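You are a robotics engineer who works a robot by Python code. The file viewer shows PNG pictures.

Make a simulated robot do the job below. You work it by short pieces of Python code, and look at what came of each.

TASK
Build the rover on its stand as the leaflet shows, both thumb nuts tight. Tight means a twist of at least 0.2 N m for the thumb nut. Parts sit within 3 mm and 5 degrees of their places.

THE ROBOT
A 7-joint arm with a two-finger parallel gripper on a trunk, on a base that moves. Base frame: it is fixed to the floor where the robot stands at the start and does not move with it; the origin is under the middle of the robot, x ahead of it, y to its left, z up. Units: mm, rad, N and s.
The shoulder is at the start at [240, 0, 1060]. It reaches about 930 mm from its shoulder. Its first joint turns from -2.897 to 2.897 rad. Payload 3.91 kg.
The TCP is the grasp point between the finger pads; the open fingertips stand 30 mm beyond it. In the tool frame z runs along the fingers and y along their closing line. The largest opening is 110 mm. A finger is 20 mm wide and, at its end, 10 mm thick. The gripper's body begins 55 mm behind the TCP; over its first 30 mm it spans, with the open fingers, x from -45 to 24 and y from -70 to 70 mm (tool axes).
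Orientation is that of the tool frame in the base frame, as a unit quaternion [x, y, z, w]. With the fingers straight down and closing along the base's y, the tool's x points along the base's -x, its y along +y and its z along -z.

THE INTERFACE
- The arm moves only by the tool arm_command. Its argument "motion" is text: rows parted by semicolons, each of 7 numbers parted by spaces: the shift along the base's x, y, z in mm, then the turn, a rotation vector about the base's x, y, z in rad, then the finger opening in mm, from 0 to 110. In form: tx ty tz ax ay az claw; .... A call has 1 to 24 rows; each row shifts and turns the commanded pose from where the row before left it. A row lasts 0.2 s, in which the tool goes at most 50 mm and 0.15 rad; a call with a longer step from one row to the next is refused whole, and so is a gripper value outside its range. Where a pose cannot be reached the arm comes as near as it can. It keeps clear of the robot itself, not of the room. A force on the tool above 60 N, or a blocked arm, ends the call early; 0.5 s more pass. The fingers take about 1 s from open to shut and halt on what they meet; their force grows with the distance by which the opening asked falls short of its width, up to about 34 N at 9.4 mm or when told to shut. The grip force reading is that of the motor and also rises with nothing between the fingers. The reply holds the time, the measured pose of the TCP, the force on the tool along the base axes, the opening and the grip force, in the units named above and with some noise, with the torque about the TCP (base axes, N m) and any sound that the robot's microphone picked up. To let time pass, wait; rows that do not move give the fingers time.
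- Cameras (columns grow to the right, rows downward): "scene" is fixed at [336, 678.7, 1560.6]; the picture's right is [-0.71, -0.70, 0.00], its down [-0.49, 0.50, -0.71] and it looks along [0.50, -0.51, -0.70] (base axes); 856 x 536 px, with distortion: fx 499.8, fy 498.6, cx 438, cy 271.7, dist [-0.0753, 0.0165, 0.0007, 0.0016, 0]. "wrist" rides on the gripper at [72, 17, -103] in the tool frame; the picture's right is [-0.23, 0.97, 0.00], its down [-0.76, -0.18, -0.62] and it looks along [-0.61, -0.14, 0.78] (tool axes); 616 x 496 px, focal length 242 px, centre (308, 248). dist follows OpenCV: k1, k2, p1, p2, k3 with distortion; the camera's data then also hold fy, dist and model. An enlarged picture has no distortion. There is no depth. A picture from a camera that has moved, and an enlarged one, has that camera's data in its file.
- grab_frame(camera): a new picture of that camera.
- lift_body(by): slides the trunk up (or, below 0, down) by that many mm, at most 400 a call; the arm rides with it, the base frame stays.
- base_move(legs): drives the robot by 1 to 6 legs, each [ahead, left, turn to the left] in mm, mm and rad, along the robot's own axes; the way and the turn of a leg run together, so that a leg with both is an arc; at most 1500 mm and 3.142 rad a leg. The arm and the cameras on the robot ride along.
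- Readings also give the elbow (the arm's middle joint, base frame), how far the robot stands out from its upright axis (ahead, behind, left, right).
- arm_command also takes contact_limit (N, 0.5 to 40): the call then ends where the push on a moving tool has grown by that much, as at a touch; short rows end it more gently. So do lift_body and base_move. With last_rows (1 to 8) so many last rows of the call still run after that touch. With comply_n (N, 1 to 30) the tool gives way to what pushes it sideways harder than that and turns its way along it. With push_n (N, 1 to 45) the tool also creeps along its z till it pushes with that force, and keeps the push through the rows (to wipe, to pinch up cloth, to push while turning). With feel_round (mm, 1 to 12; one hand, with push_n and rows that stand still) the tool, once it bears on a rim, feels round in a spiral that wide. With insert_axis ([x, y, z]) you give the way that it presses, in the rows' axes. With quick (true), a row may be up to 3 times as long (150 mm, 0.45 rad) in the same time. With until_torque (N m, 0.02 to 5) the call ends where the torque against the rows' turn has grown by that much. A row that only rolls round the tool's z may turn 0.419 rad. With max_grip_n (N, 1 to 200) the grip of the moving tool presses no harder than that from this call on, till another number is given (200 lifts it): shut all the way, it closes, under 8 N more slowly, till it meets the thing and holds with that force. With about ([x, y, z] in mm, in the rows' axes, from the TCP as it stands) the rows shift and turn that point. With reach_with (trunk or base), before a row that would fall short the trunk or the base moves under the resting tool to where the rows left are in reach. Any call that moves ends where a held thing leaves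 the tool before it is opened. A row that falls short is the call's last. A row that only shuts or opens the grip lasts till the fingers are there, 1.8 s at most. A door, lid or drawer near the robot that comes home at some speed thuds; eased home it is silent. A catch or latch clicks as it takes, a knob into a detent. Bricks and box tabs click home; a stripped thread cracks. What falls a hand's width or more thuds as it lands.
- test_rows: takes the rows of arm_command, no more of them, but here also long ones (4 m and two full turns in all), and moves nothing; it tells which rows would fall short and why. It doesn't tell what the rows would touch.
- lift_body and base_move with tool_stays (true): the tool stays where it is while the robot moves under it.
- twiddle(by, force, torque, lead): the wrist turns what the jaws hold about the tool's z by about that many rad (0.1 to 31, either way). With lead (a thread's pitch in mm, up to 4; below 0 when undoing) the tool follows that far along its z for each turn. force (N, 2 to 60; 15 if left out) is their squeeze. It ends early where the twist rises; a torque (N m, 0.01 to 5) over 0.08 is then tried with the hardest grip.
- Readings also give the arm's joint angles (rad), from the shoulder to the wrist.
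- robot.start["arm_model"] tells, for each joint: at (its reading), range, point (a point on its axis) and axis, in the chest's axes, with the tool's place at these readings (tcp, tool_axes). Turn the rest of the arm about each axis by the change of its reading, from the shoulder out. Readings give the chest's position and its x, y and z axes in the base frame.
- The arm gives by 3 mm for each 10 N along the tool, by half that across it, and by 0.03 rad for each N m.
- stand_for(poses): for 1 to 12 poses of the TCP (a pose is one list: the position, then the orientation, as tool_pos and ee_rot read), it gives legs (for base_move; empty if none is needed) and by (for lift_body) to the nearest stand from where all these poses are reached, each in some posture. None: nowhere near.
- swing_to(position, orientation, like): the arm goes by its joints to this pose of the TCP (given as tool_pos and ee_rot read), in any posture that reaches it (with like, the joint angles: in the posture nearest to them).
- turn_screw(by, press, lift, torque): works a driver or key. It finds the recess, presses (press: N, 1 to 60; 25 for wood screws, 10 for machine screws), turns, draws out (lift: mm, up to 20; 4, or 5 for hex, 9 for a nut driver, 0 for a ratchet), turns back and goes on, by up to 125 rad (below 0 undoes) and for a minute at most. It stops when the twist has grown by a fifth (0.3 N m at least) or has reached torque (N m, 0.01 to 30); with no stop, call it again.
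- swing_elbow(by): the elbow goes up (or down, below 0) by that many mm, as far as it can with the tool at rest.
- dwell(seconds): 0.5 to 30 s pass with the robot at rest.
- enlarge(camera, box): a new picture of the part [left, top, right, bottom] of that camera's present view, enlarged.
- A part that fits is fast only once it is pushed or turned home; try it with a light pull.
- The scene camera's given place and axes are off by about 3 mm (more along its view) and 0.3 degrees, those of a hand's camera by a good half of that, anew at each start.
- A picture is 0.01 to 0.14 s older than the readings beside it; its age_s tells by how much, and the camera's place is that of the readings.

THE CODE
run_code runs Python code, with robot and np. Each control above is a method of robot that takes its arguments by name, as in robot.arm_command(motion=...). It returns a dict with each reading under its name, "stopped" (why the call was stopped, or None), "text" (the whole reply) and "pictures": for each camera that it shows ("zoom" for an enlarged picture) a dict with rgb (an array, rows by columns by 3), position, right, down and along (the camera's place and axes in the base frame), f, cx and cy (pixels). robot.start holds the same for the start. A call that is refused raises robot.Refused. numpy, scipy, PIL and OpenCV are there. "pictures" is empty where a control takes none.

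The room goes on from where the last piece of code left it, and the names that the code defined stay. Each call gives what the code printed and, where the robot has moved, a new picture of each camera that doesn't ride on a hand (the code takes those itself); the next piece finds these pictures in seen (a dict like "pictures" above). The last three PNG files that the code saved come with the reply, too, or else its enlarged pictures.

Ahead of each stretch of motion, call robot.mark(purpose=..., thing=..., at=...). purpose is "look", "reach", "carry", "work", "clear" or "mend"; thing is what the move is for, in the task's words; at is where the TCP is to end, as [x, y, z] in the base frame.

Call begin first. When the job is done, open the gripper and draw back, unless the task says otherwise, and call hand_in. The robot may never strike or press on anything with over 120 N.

Request:
begin()

```text
The code runs in /workdir/runs/start0.
time: 0.0
tool_pos: [503.2, 181.7, 1128.8]
ee_rot: [0.0, 1.0, -0.001, 0.001]
contact_force: [0.6, 0.1, 0.2]
ft_torque: [-0.03, 0.02, -0.01]
width: 110.1
grip_force: 0.0
joint angles: [0.557, 1.908, -0.935, 2.091, -0.932, 1.899, -1.386]
elbow: [535.1, -152.0, 1198.8]
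trunk travel left (down, up): [-575.0, 107.0]
robot x, y, heading: [2.4, 2.2, -0.004]
stands out: [608.0, 340.0, 340.0, 340.0]
chest position: [140.9, -0.4, 1060.1]
chest axes: [[1.0, 0.0, 0.0], [0.0, 1.0, 0.0], [0.0, 0.0, 1.0]]
at 0 s; pictures: scene
```

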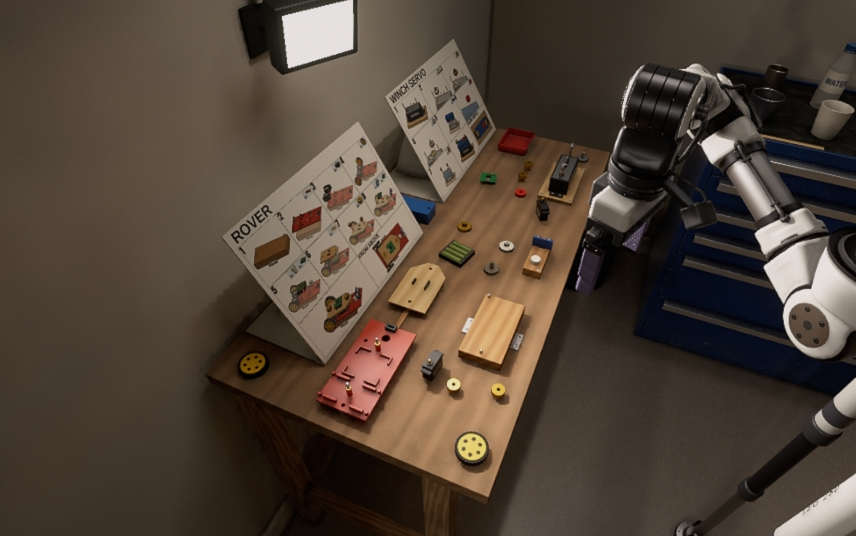

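```python
from PIL import Image
import os
print(robot.start.keys())
print(robot.start['arm_model'])
def save(p,name): Image.fromarray(p['rgb']).save(name)
r=robot.enlarge(camera='scene',box=[215,110,435,370])
print(r['text']); z=r['pictures']['zoom']; print({k:(v if k!='rgb' else v.shape) for k,v in z.items()})
save(z,'leaf.png')
r=robot.grab_frame(camera='wrist'); w=r['pictures']['wrist']; save(w,'w0.png'); print({k:(v if k!='rgb' else v.shape) for k,v in w.items()})
```

```text
dict_keys(['stopped', 'text', 'time', 'tool_pos', 'ee_rot', 'contact_force', 'ft_torque', 'width', 'grip_force', 'joint angles', 'elbow', 'trunk travel left (down, up)', 'robot x, y, heading', 'stands out', 'chest position', 'chest axes', 'pictures', 'arm_model'])
{'at': [0.55676, 1.90747, -0.9355, 2.09038, -0.93131, 1.89892, -1.38614], 'range': [[-2.86234, 2.86234], [-1.15192, 2.16421], [-2.56563, 2.56563], [0.03491, 2.56563], [-2.86234, 2.86234], [-2.00713, 2.00713], [-3.00197, 3.00197]], 'point': [[100.0, 0.0, 100.0], [100.0, 0.0, 0.0], [186.5, -53.9, 35.7], [397.6, -151.8, 138.7], [406.7, -46.1, 195.7], [364.3, 181.8, 274.6], [364.3, 181.8, 204.6]], 'axis': [[0.0, 0.0, -1.0], [-0.5284, -0.849, 0.0], [0.8013, -0.4988, 0.3303], [-0.5393, -0.3633, 0.7597], [-0.1732, 0.9307, 0.3222], [-0.9831, -0.183, 0.0001], [-0.0001, -0.0001, -1.0]], 'slides': [False, False, False, False, False, False, False], 'tcp': [364.3, 181.8, 69.6], 'tool_axes': [[-1.0, 0.0007, 0.0001], [0.0007, 1.0, -0.0001], [-0.0001, -0.0001, -1.0]]}
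2.01 times; it has an f, cx and cy of its own
{'position': array([ 336. ,  678.7, 1560.6]), 'right': array([-0.7137, -0.7005,  0.    ]), 'down': array([-0.4901,  0.4994, -0.7144]), 'along': array([ 0.5004, -0.5099, -0.6997]), 'f': 1006.0, 'cx': 661.1, 'cy': 334.6, 'age_s': 0.108, 'rgb': (537, 856, 3)}
{'position': array([ 431.7,  200.4, 1232.1]), 'right': array([ 0.2276,  0.9738, -0.0017]), 'down': array([ 0.7625, -0.1772,  0.6223]), 'along': array([ 0.6057, -0.1429, -0.7827]), 'f': 241.9, 'cx': 308.0, 'cy': 248.0, 'age_s': 0.028, 'rgb': (496, 616, 3)}
at 0 s; pictures: leaf.png, w0.png
```

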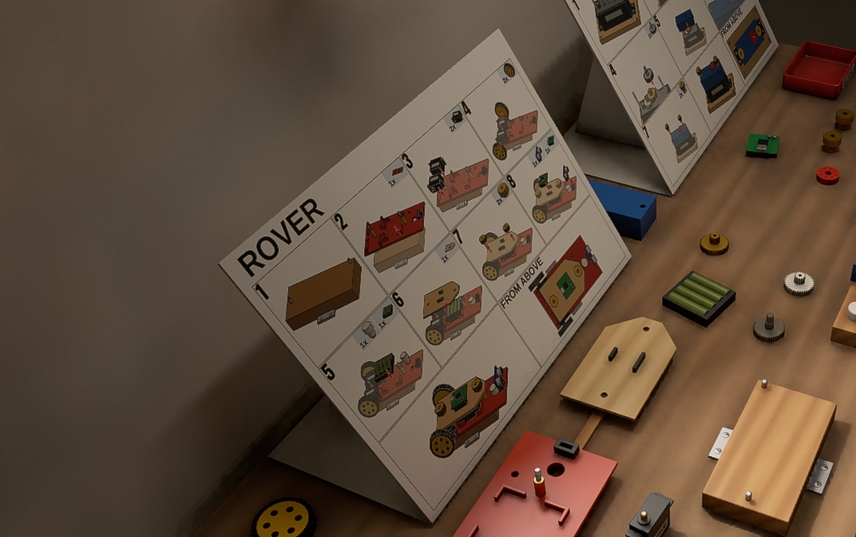

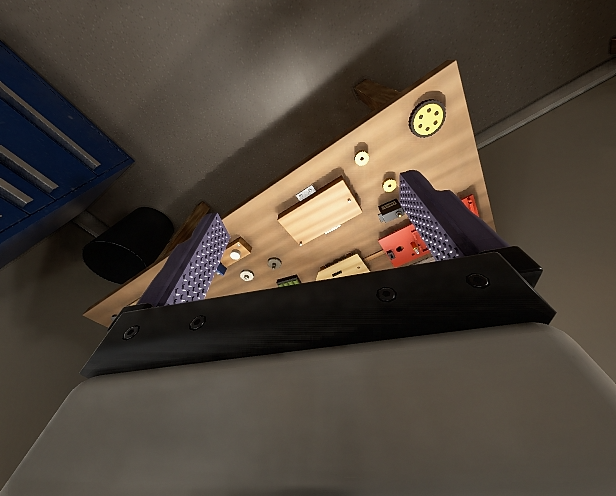

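```python
import cv2
def zoom(box,cam='scene'):
    r=robot.enlarge(camera=cam,box=[int(b) for b in box]); return r['pictures']['zoom']
def ray(p,u,v):
    d=p['along']+p['right']*(u-p['cx'])/p['f']+p['down']*(v-p['cy'])/p['f']; return d/np.linalg.norm(d)
def proj(p,X):
    d=np.asarray(X,float)-p['position']; z=d@p['along']
    return np.stack([p['cx']+p['f']*(d@p['right'])/z,p['cy']+p['f']*(d@p['down'])/z],-1)
def onz(p,u,v,z):
    d=ray(p,u,v); return p['position']+d*(z-p['position'][2])/d[2]
Z0=z
corn=[(219,264),(498,29),(632,256),(433,522)]
rays=[ray(Z0,*c) for c in corn]
# mosaic of zooms
tiles=[]
for cx_,cy_ in [(270,255),(320,210),(365,165),(305,305),(345,260),(385,205),(345,310),(390,255),(330,345)]:
    zz=zoom([cx_-71,cy_-45,cx_+71,cy_+45]); tiles.append(zz)
print([t['f'] for t in tiles])
W,H=2400,1700
src=np.float32([[0,0],[W,0],[W,H],[0,H]])
out=np.zeros((H,W,3));wt=np.zeros((H,W,1))
for t in tiles:
    pts=np.float32([proj(t,t['position']+1000*r_) for r_ in rays])
    M=cv2.getPerspectiveTransform(src,pts)
    h,w_=t['rgb'].shape[:2]
    m=np.outer(np.hanning(h),np.hanning(w_))**.5
    a=cv2.warpPerspective(t['rgb'],M,(W,H),flags=cv2.INTER_CUBIC|cv2.WARP_INVERSE_MAP); mm=cv2.warpPerspective(m,M,(W,H),flags=cv2.INTER_LINEAR|cv2.WARP_INVERSE_MAP)[...,None]
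    out+=a*mm; wt+=mm
out=out/np.maximum(wt,1e-6)
LEAF=np.clip(out*1.7,0,255).astype(np.uint8)
Image.fromarray(LEAF).resize((1600,1133),Image.LANCZOS).save('leaf.png')
Image.fromarray(LEAF[150:1200,:1250]).save('leafa.png')
Image.fromarray(LEAF[150:1200,1150:]).save('leafb.png')
```

```text
[2915.9, 2916.5, 2902.6, 2927.8, 2941.9, 2936.3, 2941.9, 2953.4, 2916.5]
at 0 s; pictures: leaf.png, leafa.png, leafb.png
```

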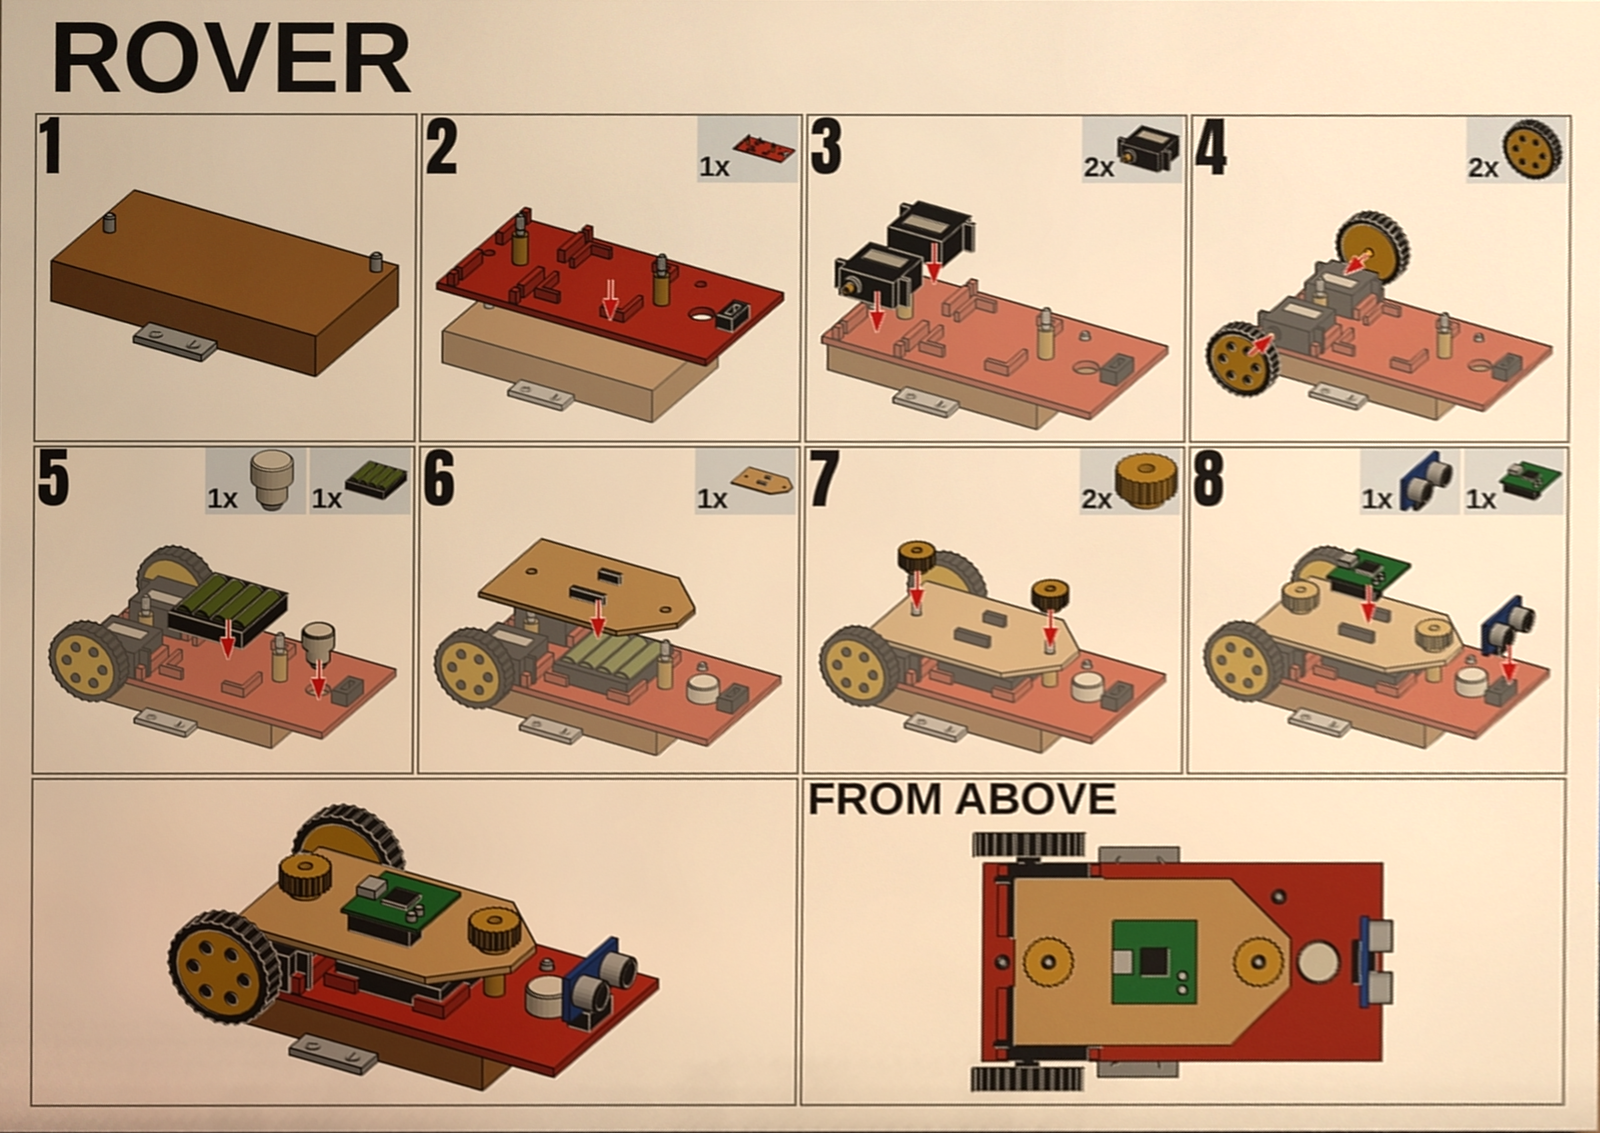

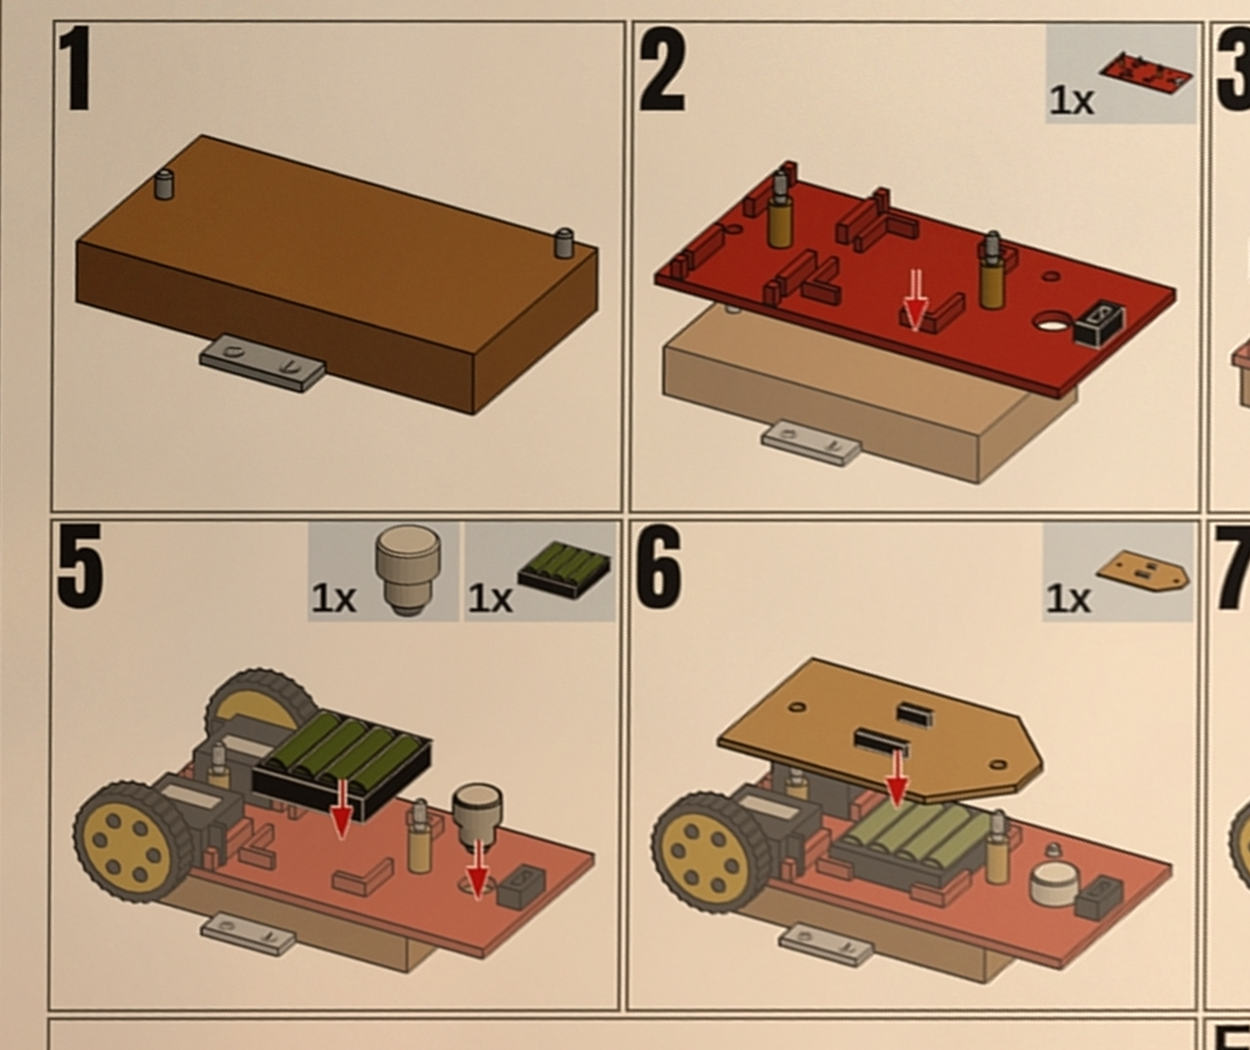

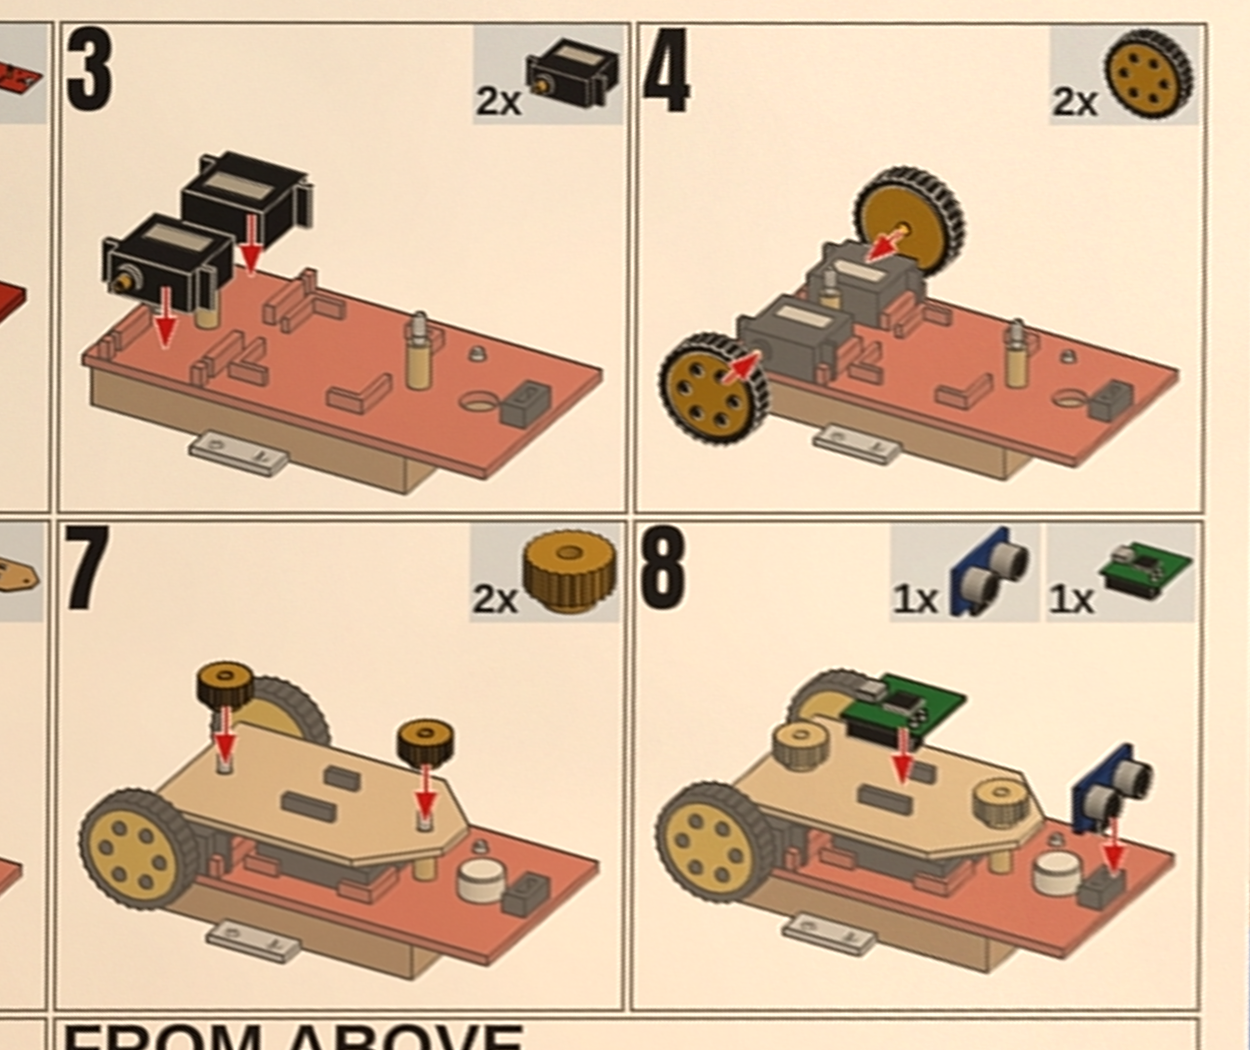

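```python
def zc(u,v,s=6,cam='scene'):
    W_,H_=(856,536) if cam=='scene' else (616,496)
    a,b=W_/s/2,H_/s/2
    u=min(max(u,a),W_-a); v=min(max(v,b),H_-b)
    return zoom([u-a,v-b,u+a,v+b],cam)
def grid(ps,name,n=2,gain=1.3):
    ims=[np.clip(p['rgb']*gain,0,255).astype(np.uint8) for p in ps]
    h=max(i.shape[0] for i in ims); w=max(i.shape[1] for i in ims)
    rows=(len(ims)+n-1)//n
    G=np.zeros((rows*h,n*w,3),np.uint8)
    for k,i in enumerate(ims): G[(k//n)*h:(k//n)*h+i.shape[0],(k%n)*w:(k%n)*w+i.shape[1]]=i
    Image.fromarray(G).save(name)
A=[zc(370,370,5),zc(490,335),zc(465,385),zc(470,440)]
B=[zc(430,285),zc(510,255),zc(515,190),zc(550,160)]
grid(A,'a.png');grid(B,'b.png')
Image.fromarray(LEAF[1150:,:]).save('leafc.png')
```

```text
at 0 s; pictures: a.png, b.png
```

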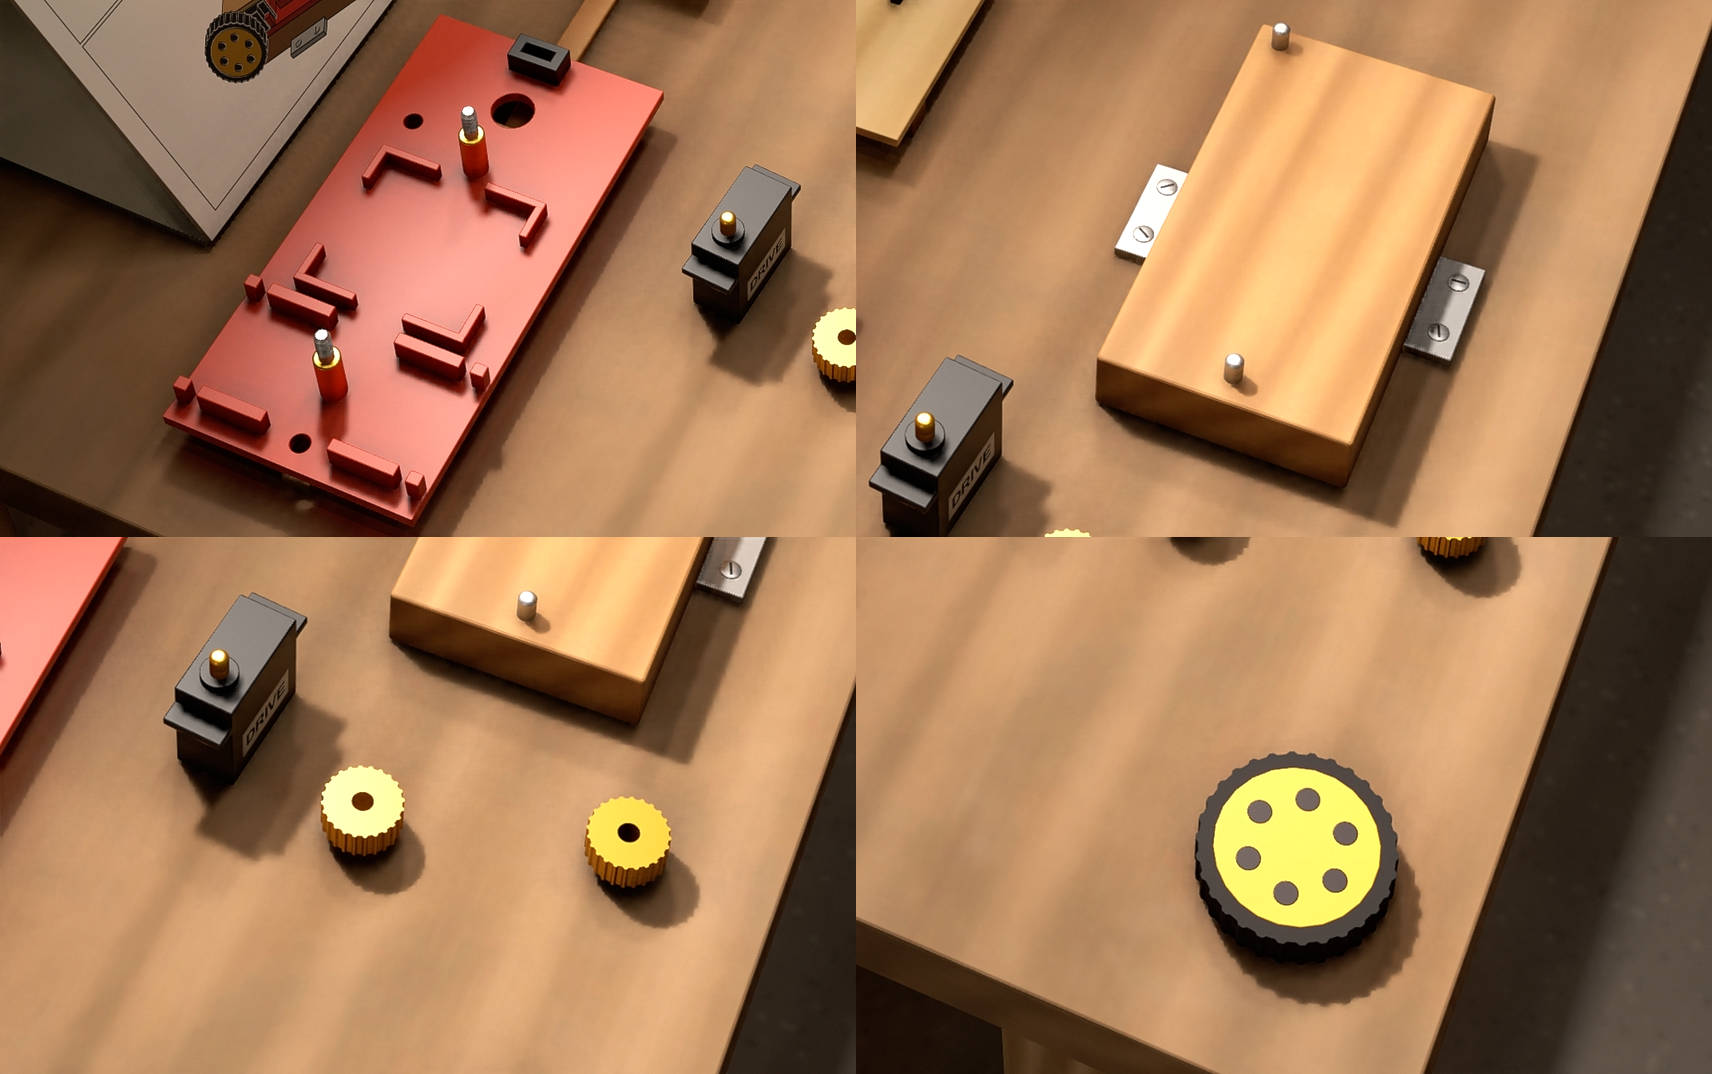

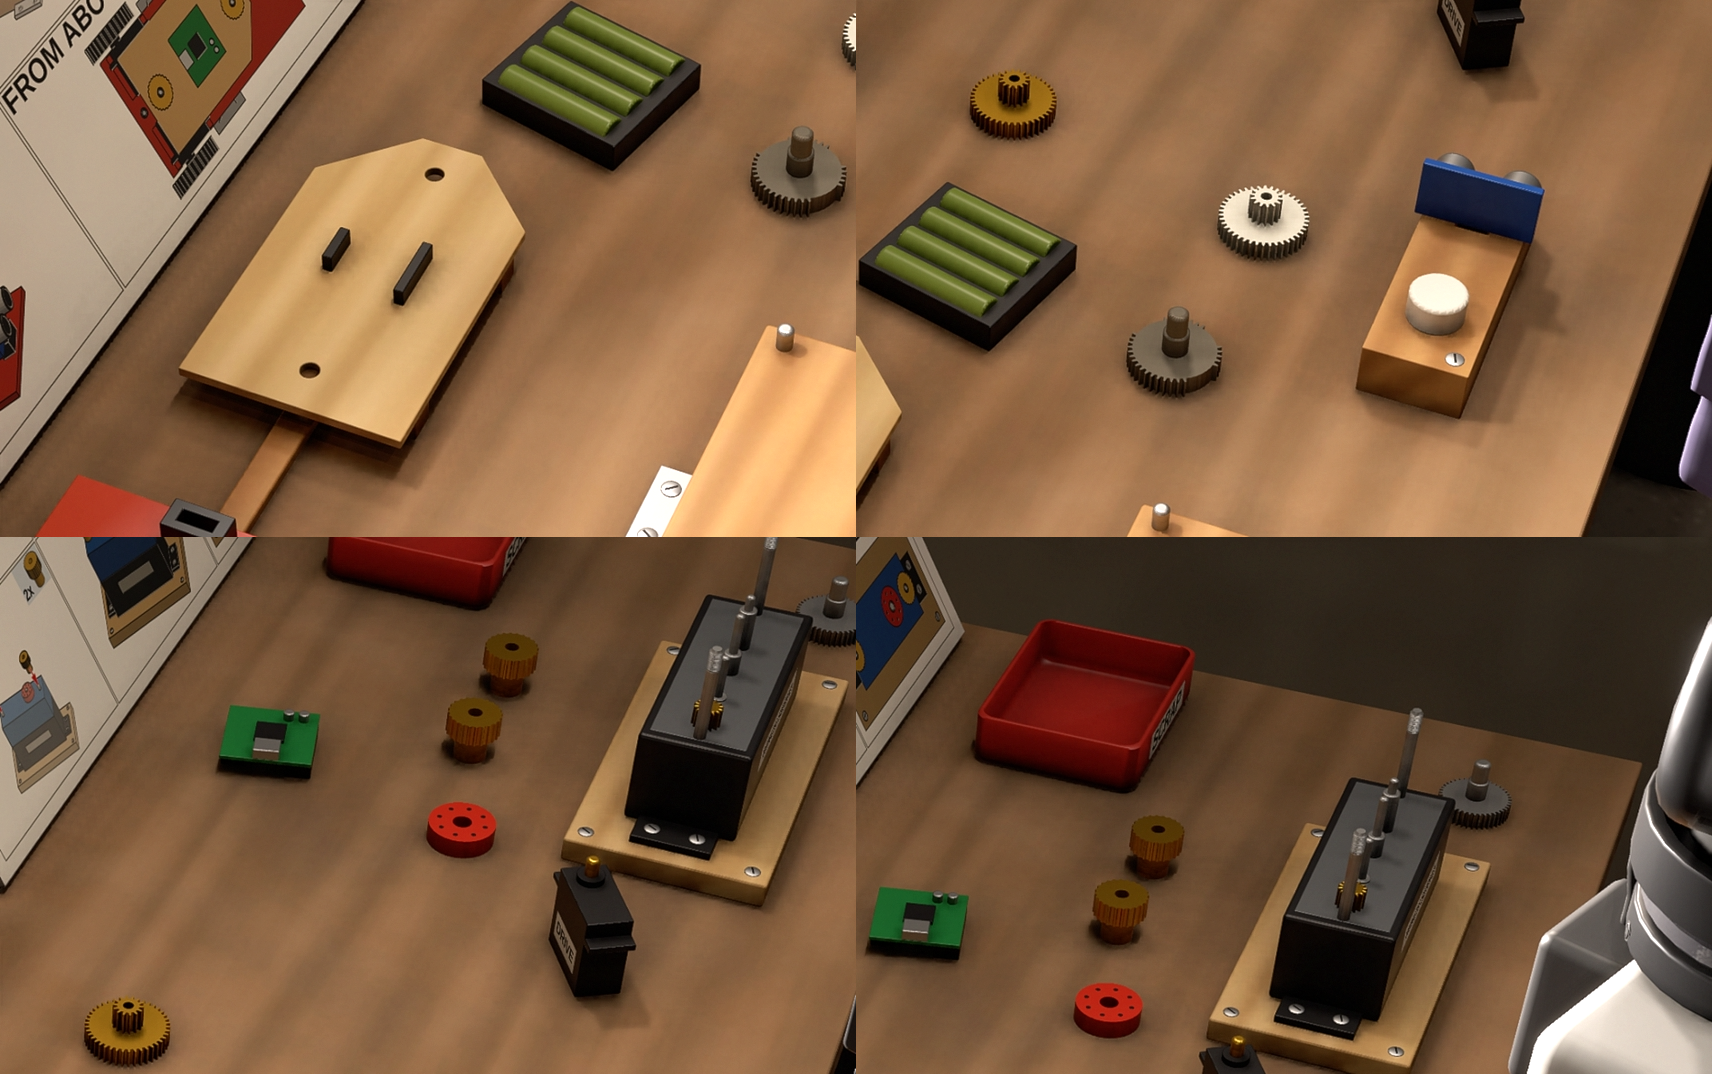

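```python
Image.fromarray(LEAF[1150:,150:1100]).resize((1710,990),Image.LANCZOS).save('l1.png')
Image.fromarray(LEAF[1150:,1350:2250]).resize((1620,990),Image.LANCZOS).save('l2.png')
Wz=[zc(320,215,6,'wrist'),zc(375,185,6,'wrist'),zc(425,125,6,'wrist'),zc(255,260,6,'wrist')]
grid(Wz,'c.png',gain=1)
print([p['rgb'].shape for p in Wz],[p['rgb'].shape for p in A+B])
```

```text
[(496, 616, 3), (496, 616, 3), (496, 616, 3), (496, 616, 3)] [(537, 856, 3), (537, 856, 3), (537, 856, 3), (537, 856, 3), (537, 856, 3), (537, 856, 3), (537, 856, 3), (537, 856, 3)]
at 0 s; pictures: l1.png, l2.png, c.png
```

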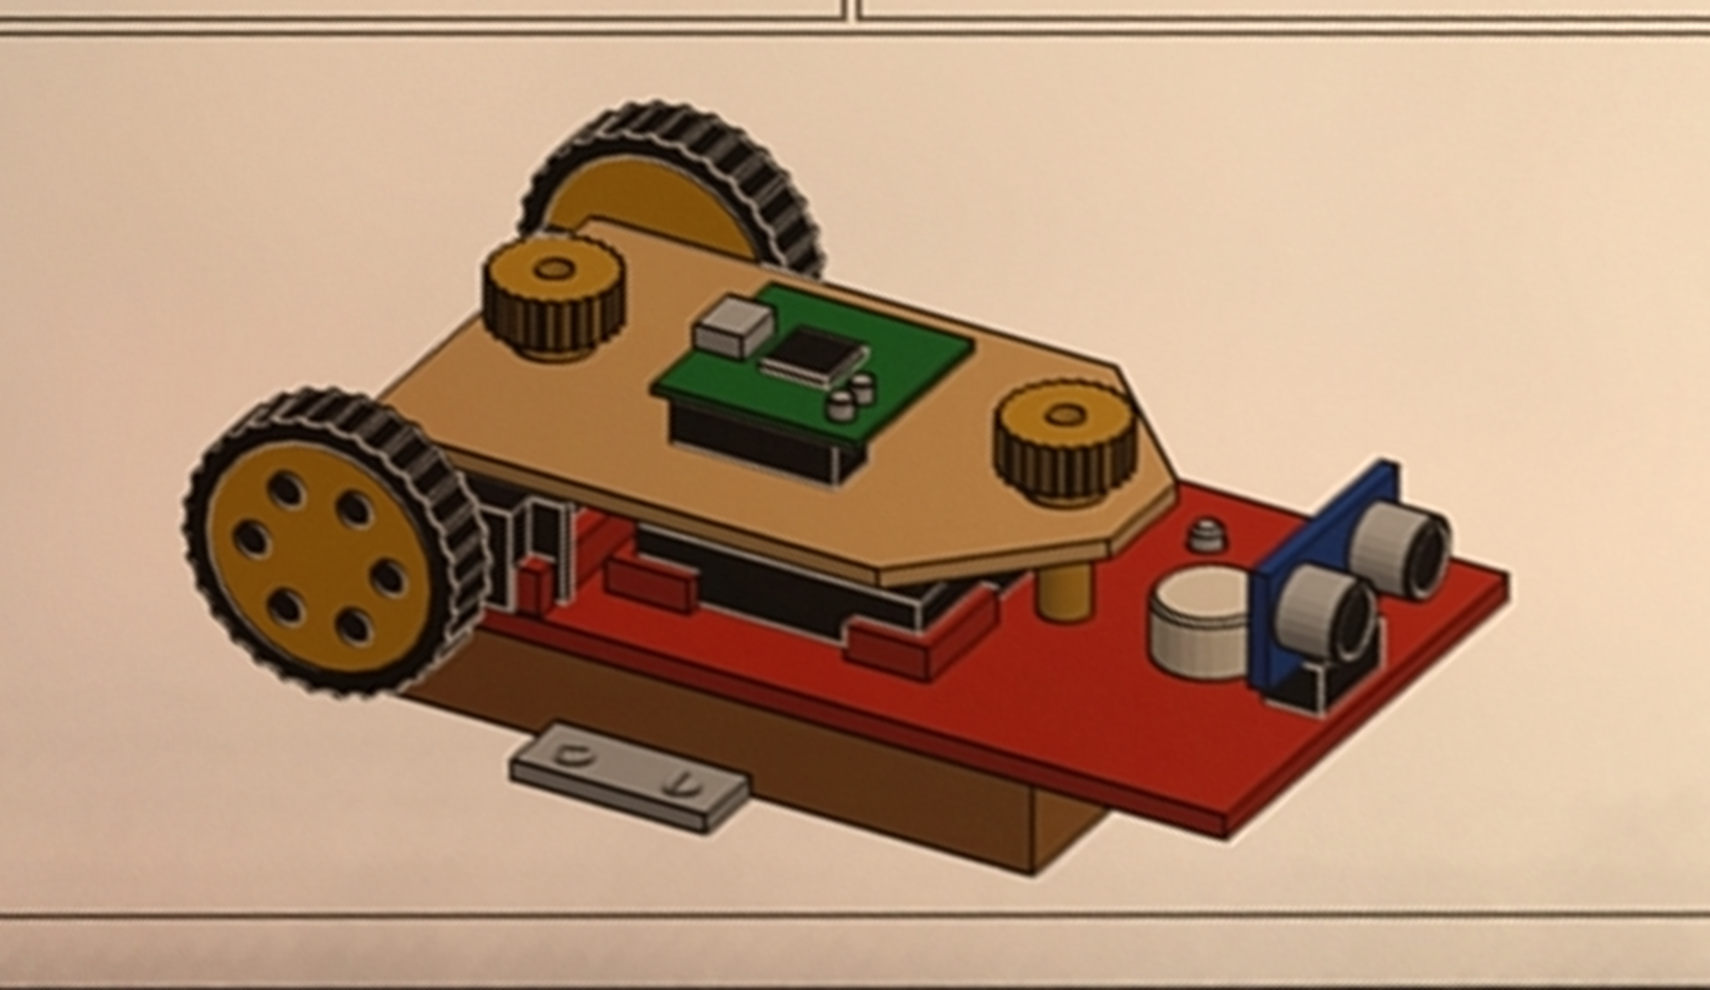

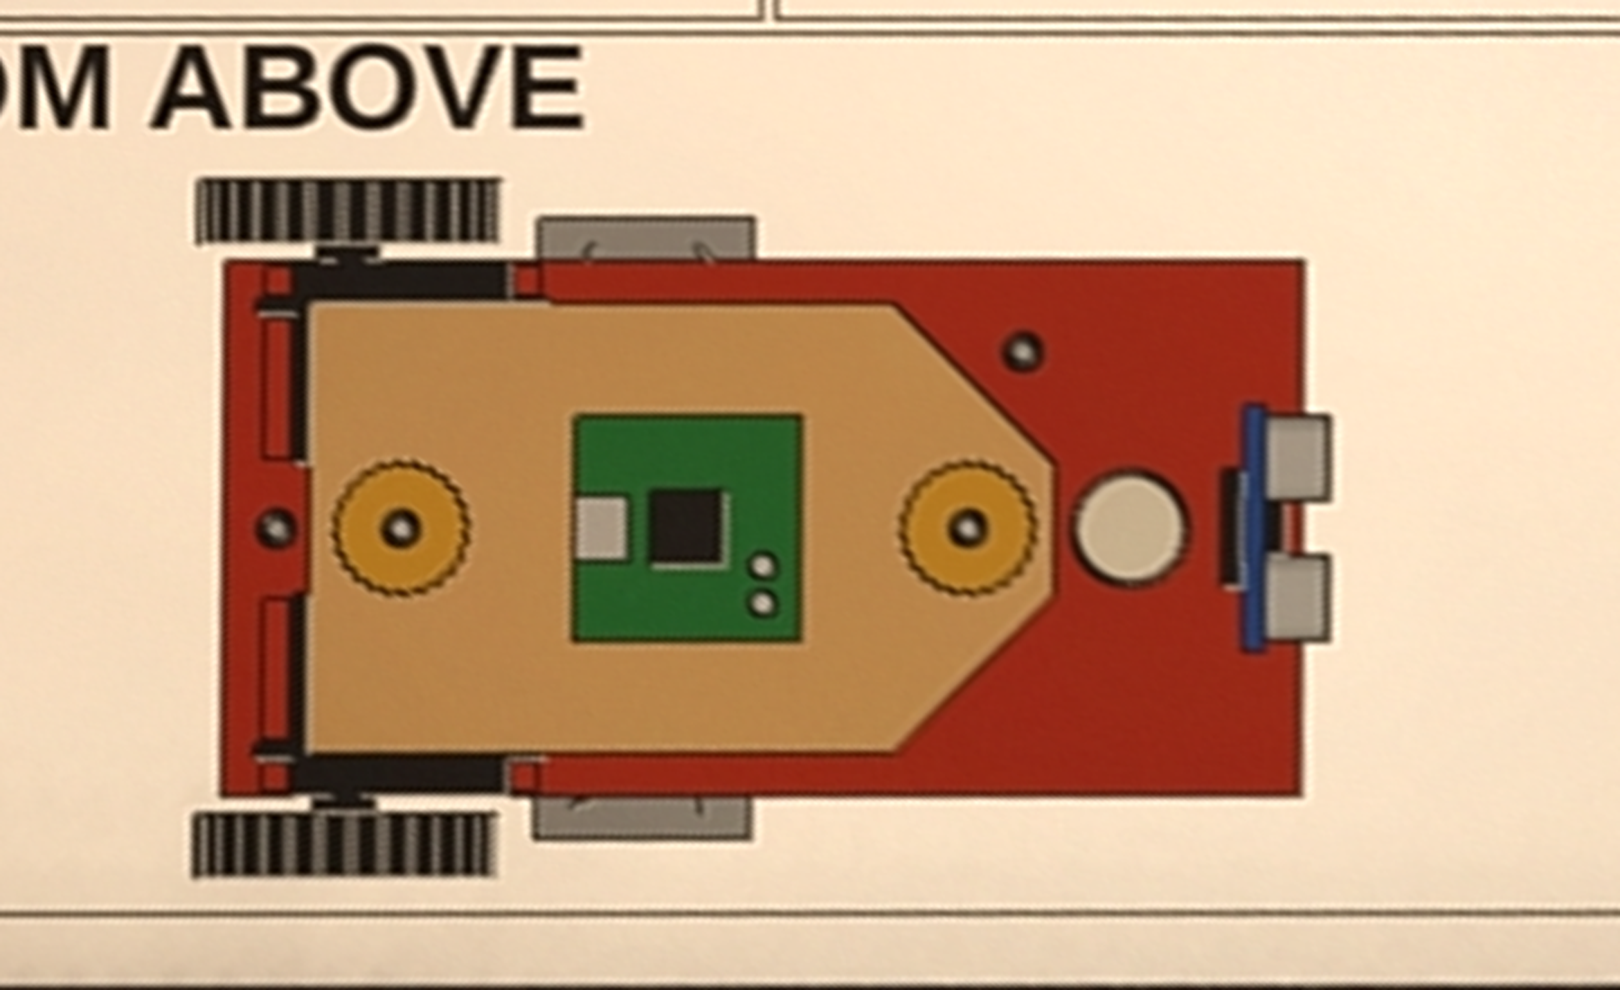

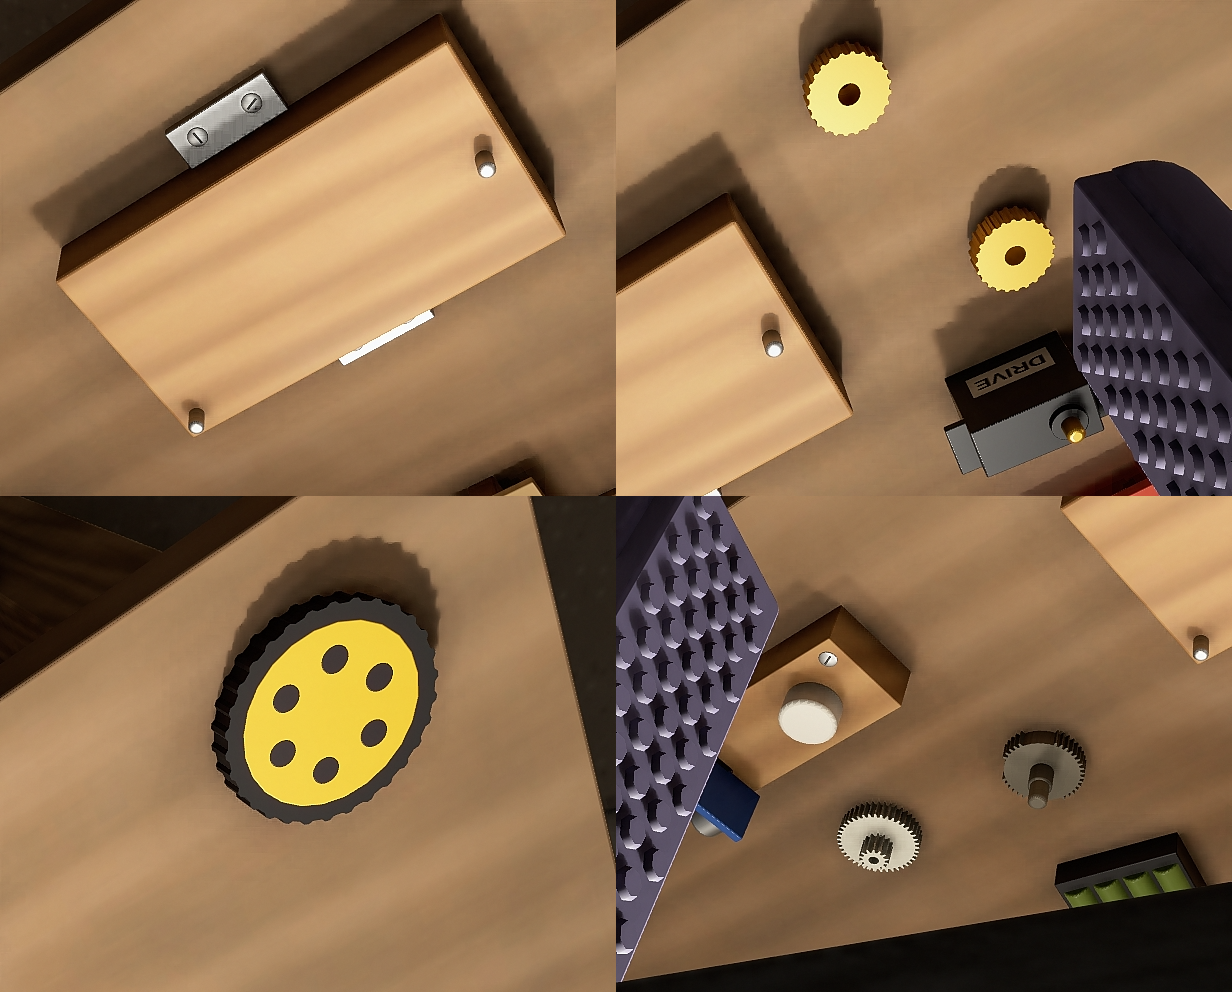

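```python
np.set_printoptions(precision=2,suppress=True,linewidth=160)
def tri(*obs):
    M=np.zeros((3,3));b=np.zeros(3);R_=[]
    for p,u,v in obs:
        d=ray(p,u,v);P=np.eye(3)-np.outer(d,d);M+=P;b+=P@p['position'];R_.append((P,p['position']))
    X=np.linalg.solve(M,b); return X,np.array([np.linalg.norm(P@(X-o)) for P,o in R_])
# (scene idx,u,v ; wrist idx,u,v)
C0={'st_top_NR':((A[1],1352-856,444),(Wz[0],447,43)),
'st_top_FR':((A[1],1097-856,358),(Wz[0],565,234)),
'st_top_NF':((A[1],1495-856,96),(Wz[0],57,281)),
'st_top_FF':((A[1],1263-856,24),(Wz[0],193,436)),
'st_bot_NR':((A[1],1344-856,486),(Wz[0],440,14)),
'pinR':((A[1],1234-856,360),(Wz[0],487,170)),
'pinF':((A[1],1281-856,29),(Wz[0],196,427)),
'screw1':((A[1],1438-856,331),(Wz[0],251,102)),
'screw2':((A[1],1458-856,282),(Wz[0],197,136)),
'nutA':((A[2],628,832-537),(Wz[1],849-616,94)),
'nutB':((A[2],362,801-537),(Wz[1],1015-616,255)),
'shaft':((A[2],218,655-537),(Wz[1],1076-616,436)),
'wh1':((A[3],1307-856,799-537),(Wz[2],286,698-496)),
'wh2':((A[3],1285-856,892-537),(Wz[2],373,732-496)),
'wh2b':((A[3],1285-856,892-537),(Wz[2],379,676-496)),
'caster':((B[1],1438-856,291),(Wz[3],808-616,721-496)),
'screw3':((B[1],1455-856,358),(Wz[3],828-616,659-496)),
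'gear':((B[1],1266-856,196),(Wz[3],873-616,860-496)),
}
for k,v in C0.items(): print(k,*tri(*v))
```

```text
st_top_NR [622.88 221.04 806.19] [2.07 2.07]
st_top_FR [701.25 250.5  803.1 ] [2.53 2.53]
st_top_NF [678.43  77.16 805.42] [2.34 2.34]
st_top_FF [757.48 105.29 802.72] [2.63 2.63]
st_bot_NR [622.99 221.33 783.76] [2.37 2.37]
pinR [665.55 227.07 813.3 ] [2.52 2.52]
pinF [746.67 109.47 811.75] [2.46 2.46]
screw1 [637.91 155.74 786.35] [2.67 2.67]
screw2 [645.82 135.19 786.05] [2.6 2.6]
nutA [595.47 260.47 796.77] [2.4 2.4]
nutB [659.46 307.64 795.5 ] [2.55 2.55]
shaft [710.61 317.21 828.42] [2.74 2.74]
wh1 [557.5  360.8  794.27] [8.99 8.99]
wh2 [558.23 383.39 792.68] [4.31 4.31]
wh2b [551.16 384.28 793.1 ] [2.37 2.37]
caster [744.36 -45.24 812.05] [3.01 3.01]
screw3 [723.98 -30.29 802.52] [2.53 2.53]
gear [835.79 -59.93 794.59] [2.18 2.18]
at 0 s; pictures: none, as the robot has not moved
```

```python
from scipy.spatial.transform import Rotation as Rot
rs=[robot.grab_frame(camera='wrist') for i in range(8)]
print(rs[0].keys()); print(rs[0]['text'])
for r in rs: 
    p=r['pictures']['wrist']; print(p['position'],p['along']*1000,p['right']*1000)
# ortho map
tl=[]
for u in range(250,640,100):
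    for v in range(140,500,65):
        tl.append(zc(u,v,6))
def ortho(tl,z,x0,x1,y0,y1,s):
    xs=np.arange(x1,x0,-1/s); ys=np.arange(y1,y0,-1/s)
    G=np.stack(np.broadcast_arrays(xs[:,None],ys[None,:],z),-1)
    out=np.zeros(G.shape);wt=np.zeros(G.shape[:2]+(1,))
    for t in tl:
        uv=proj(t,G).astype(np.float32); h,w_=t['rgb'].shape[:2]
        m=(np.outer(np.hanning(h),np.hanning(w_))**.5).astype(np.float32)
        mm=cv2.remap(m,uv[...,0],uv[...,1],cv2.INTER_LINEAR)[...,None]
        out+=cv2.remap(t['rgb'],uv[...,0],uv[...,1],cv2.INTER_LINEAR)*mm; wt+=mm
    im=np.clip(out/np.maximum(wt,1e-6)*1.3,0,255).astype(np.uint8)
    for x in range(int(x0//100+1)*100,int(x1),100):
        v=int((x1-x)*s); cv2.line(im,(0,v),(im.shape[1],v),(0,255,255),1); cv2.putText(im,str(x),(2,v-2),0,.5,(255,255,255))
    for y in range(int(y0//100+1)*100,int(y1),100):
        u=int((y1-y)*s); cv2.line(im,(u,0),(u,im.shape[0]),(0,255,255),1); cv2.putText(im,str(y),(u+2,14),0,.5,(255,255,255))
    return im
TL0=tl
Image.fromarray(ortho(tl,782.,450,1250,-650,650,1.3)).save('map.png')
```

```text
dict_keys(['stopped', 'text', 'taken', 'pictures'])
taken
[ 431.7  200.4 1232.1] [ 605.7 -142.9 -782.7] [227.6 973.8  -1.7]
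[ 431.7  200.4 1232.1] [ 605.7 -142.9 -782.7] [227.6 973.8  -1.7]
[ 431.7  200.4 1232.1] [ 605.7 -142.9 -782.7] [227.6 973.8  -1.7]
[ 431.7  200.4 1232.1] [ 605.7 -142.9 -782.7] [227.6 973.8  -1.7]
[ 431.7  200.4 1232.1] [ 605.7 -142.9 -782.7] [227.6 973.8  -1.7]
[ 431.7  200.4 1232.1] [ 605.7 -142.9 -782.7] [227.6 973.8  -1.7]
[ 431.7  200.4 1232.1] [ 605.7 -142.9 -782.7] [227.6 973.8  -1.7]
[ 431.7  200.4 1232.1] [ 605.7 -142.9 -782.7] [227.6 973.8  -1.7]
at 0 s; pictures: map.png
```

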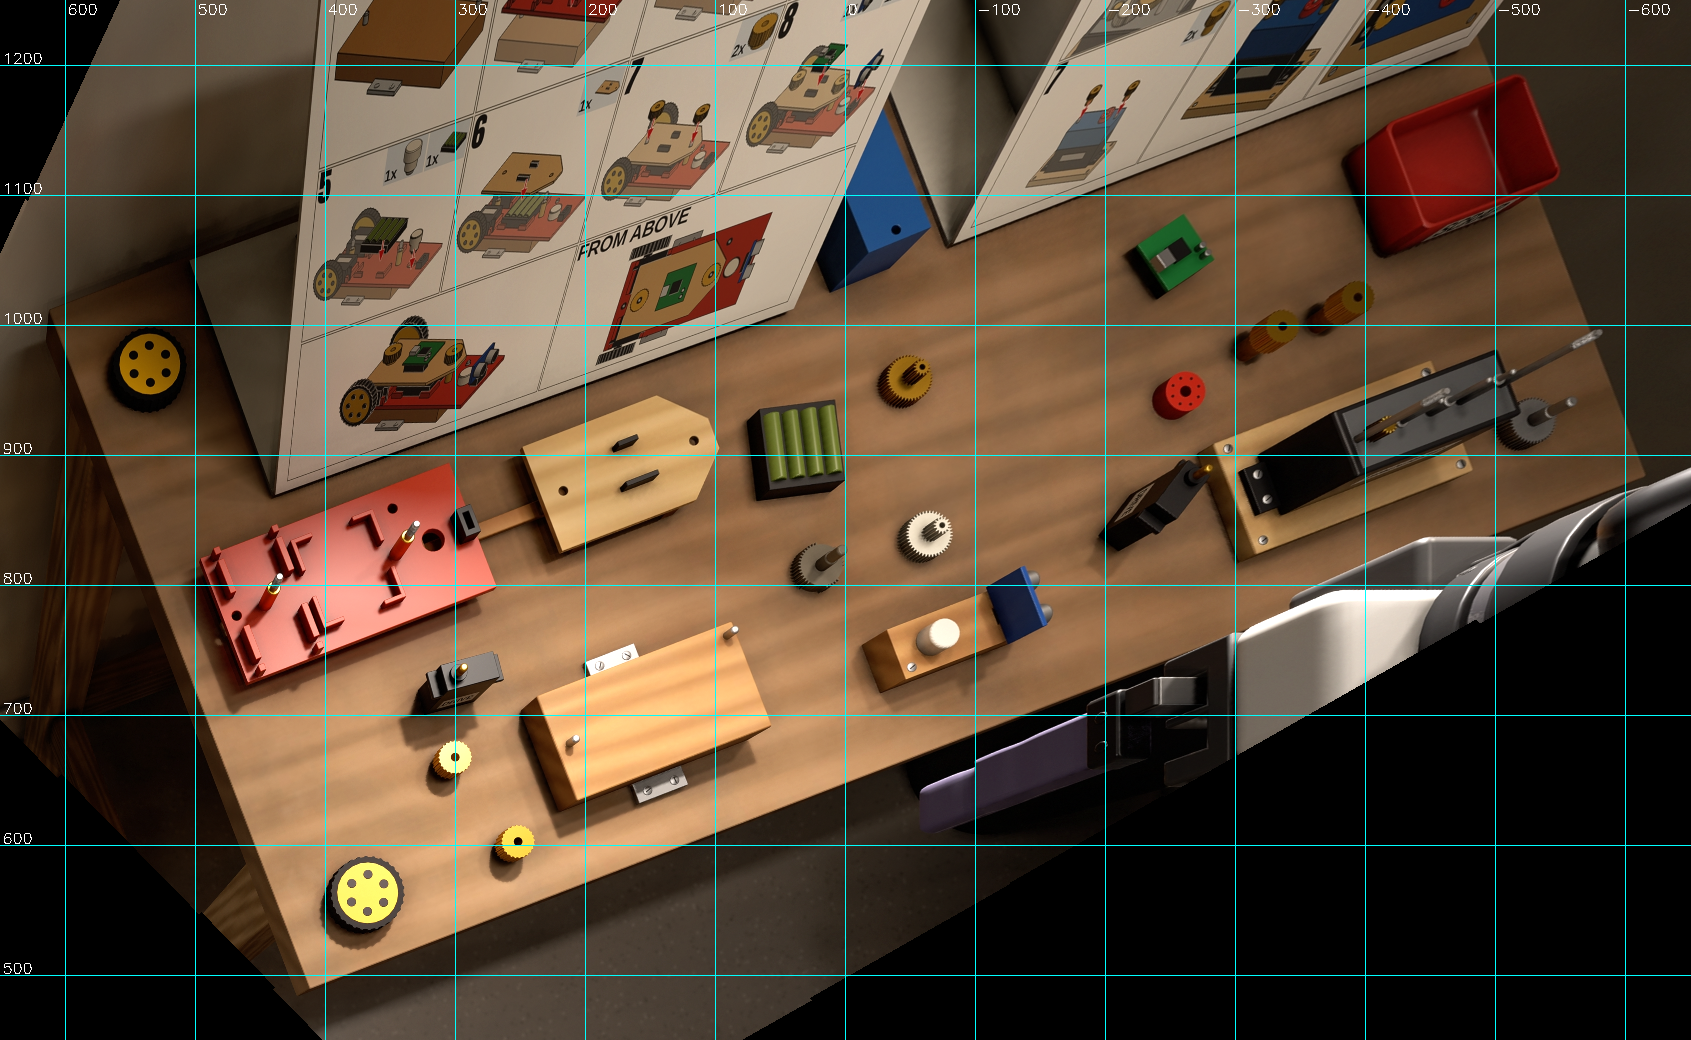

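```python
H0=zc(640,190,2.2); save(H0,'h.png')
D=[zc(610,250,6),zc(690,205,6),zc(545,210,6),zc(255,360,6)]
grid(D,'a.png',gain=1.8)
s=robot.grab_frame(camera='scene')['pictures']['scene']; print({k:v for k,v in s.items() if k!='rgb'})
Image.fromarray(np.clip(255*(s['rgb']/255.)**.6,0,255).astype(np.uint8)).resize((1712,1072),Image.LANCZOS).save('s.png')
print(robot.test_rows(motion='300 200 -250 0 0 -1.2 110'))
```

```text
{'position': array([ 336. ,  678.7, 1560.6]), 'right': array([-0.71, -0.7 ,  0.  ]), 'down': array([-0.49,  0.5 , -0.71]), 'along': array([ 0.5 , -0.51, -0.7 ]), 'f': 499.8, 'cx': 438.0, 'cy': 271.7, 'fy': 498.6, 'dist': array([-0.08,  0.02,  0.  ,  0.  ,  0.  ]), 'model': 'radial', 'age_s': 0.108}
{'stopped': None, 'text': 'every row is in reach', 'every row is in reach': '', 'pictures': {}}
at 0 s; pictures: scene, h.png, a.png, s.png
```

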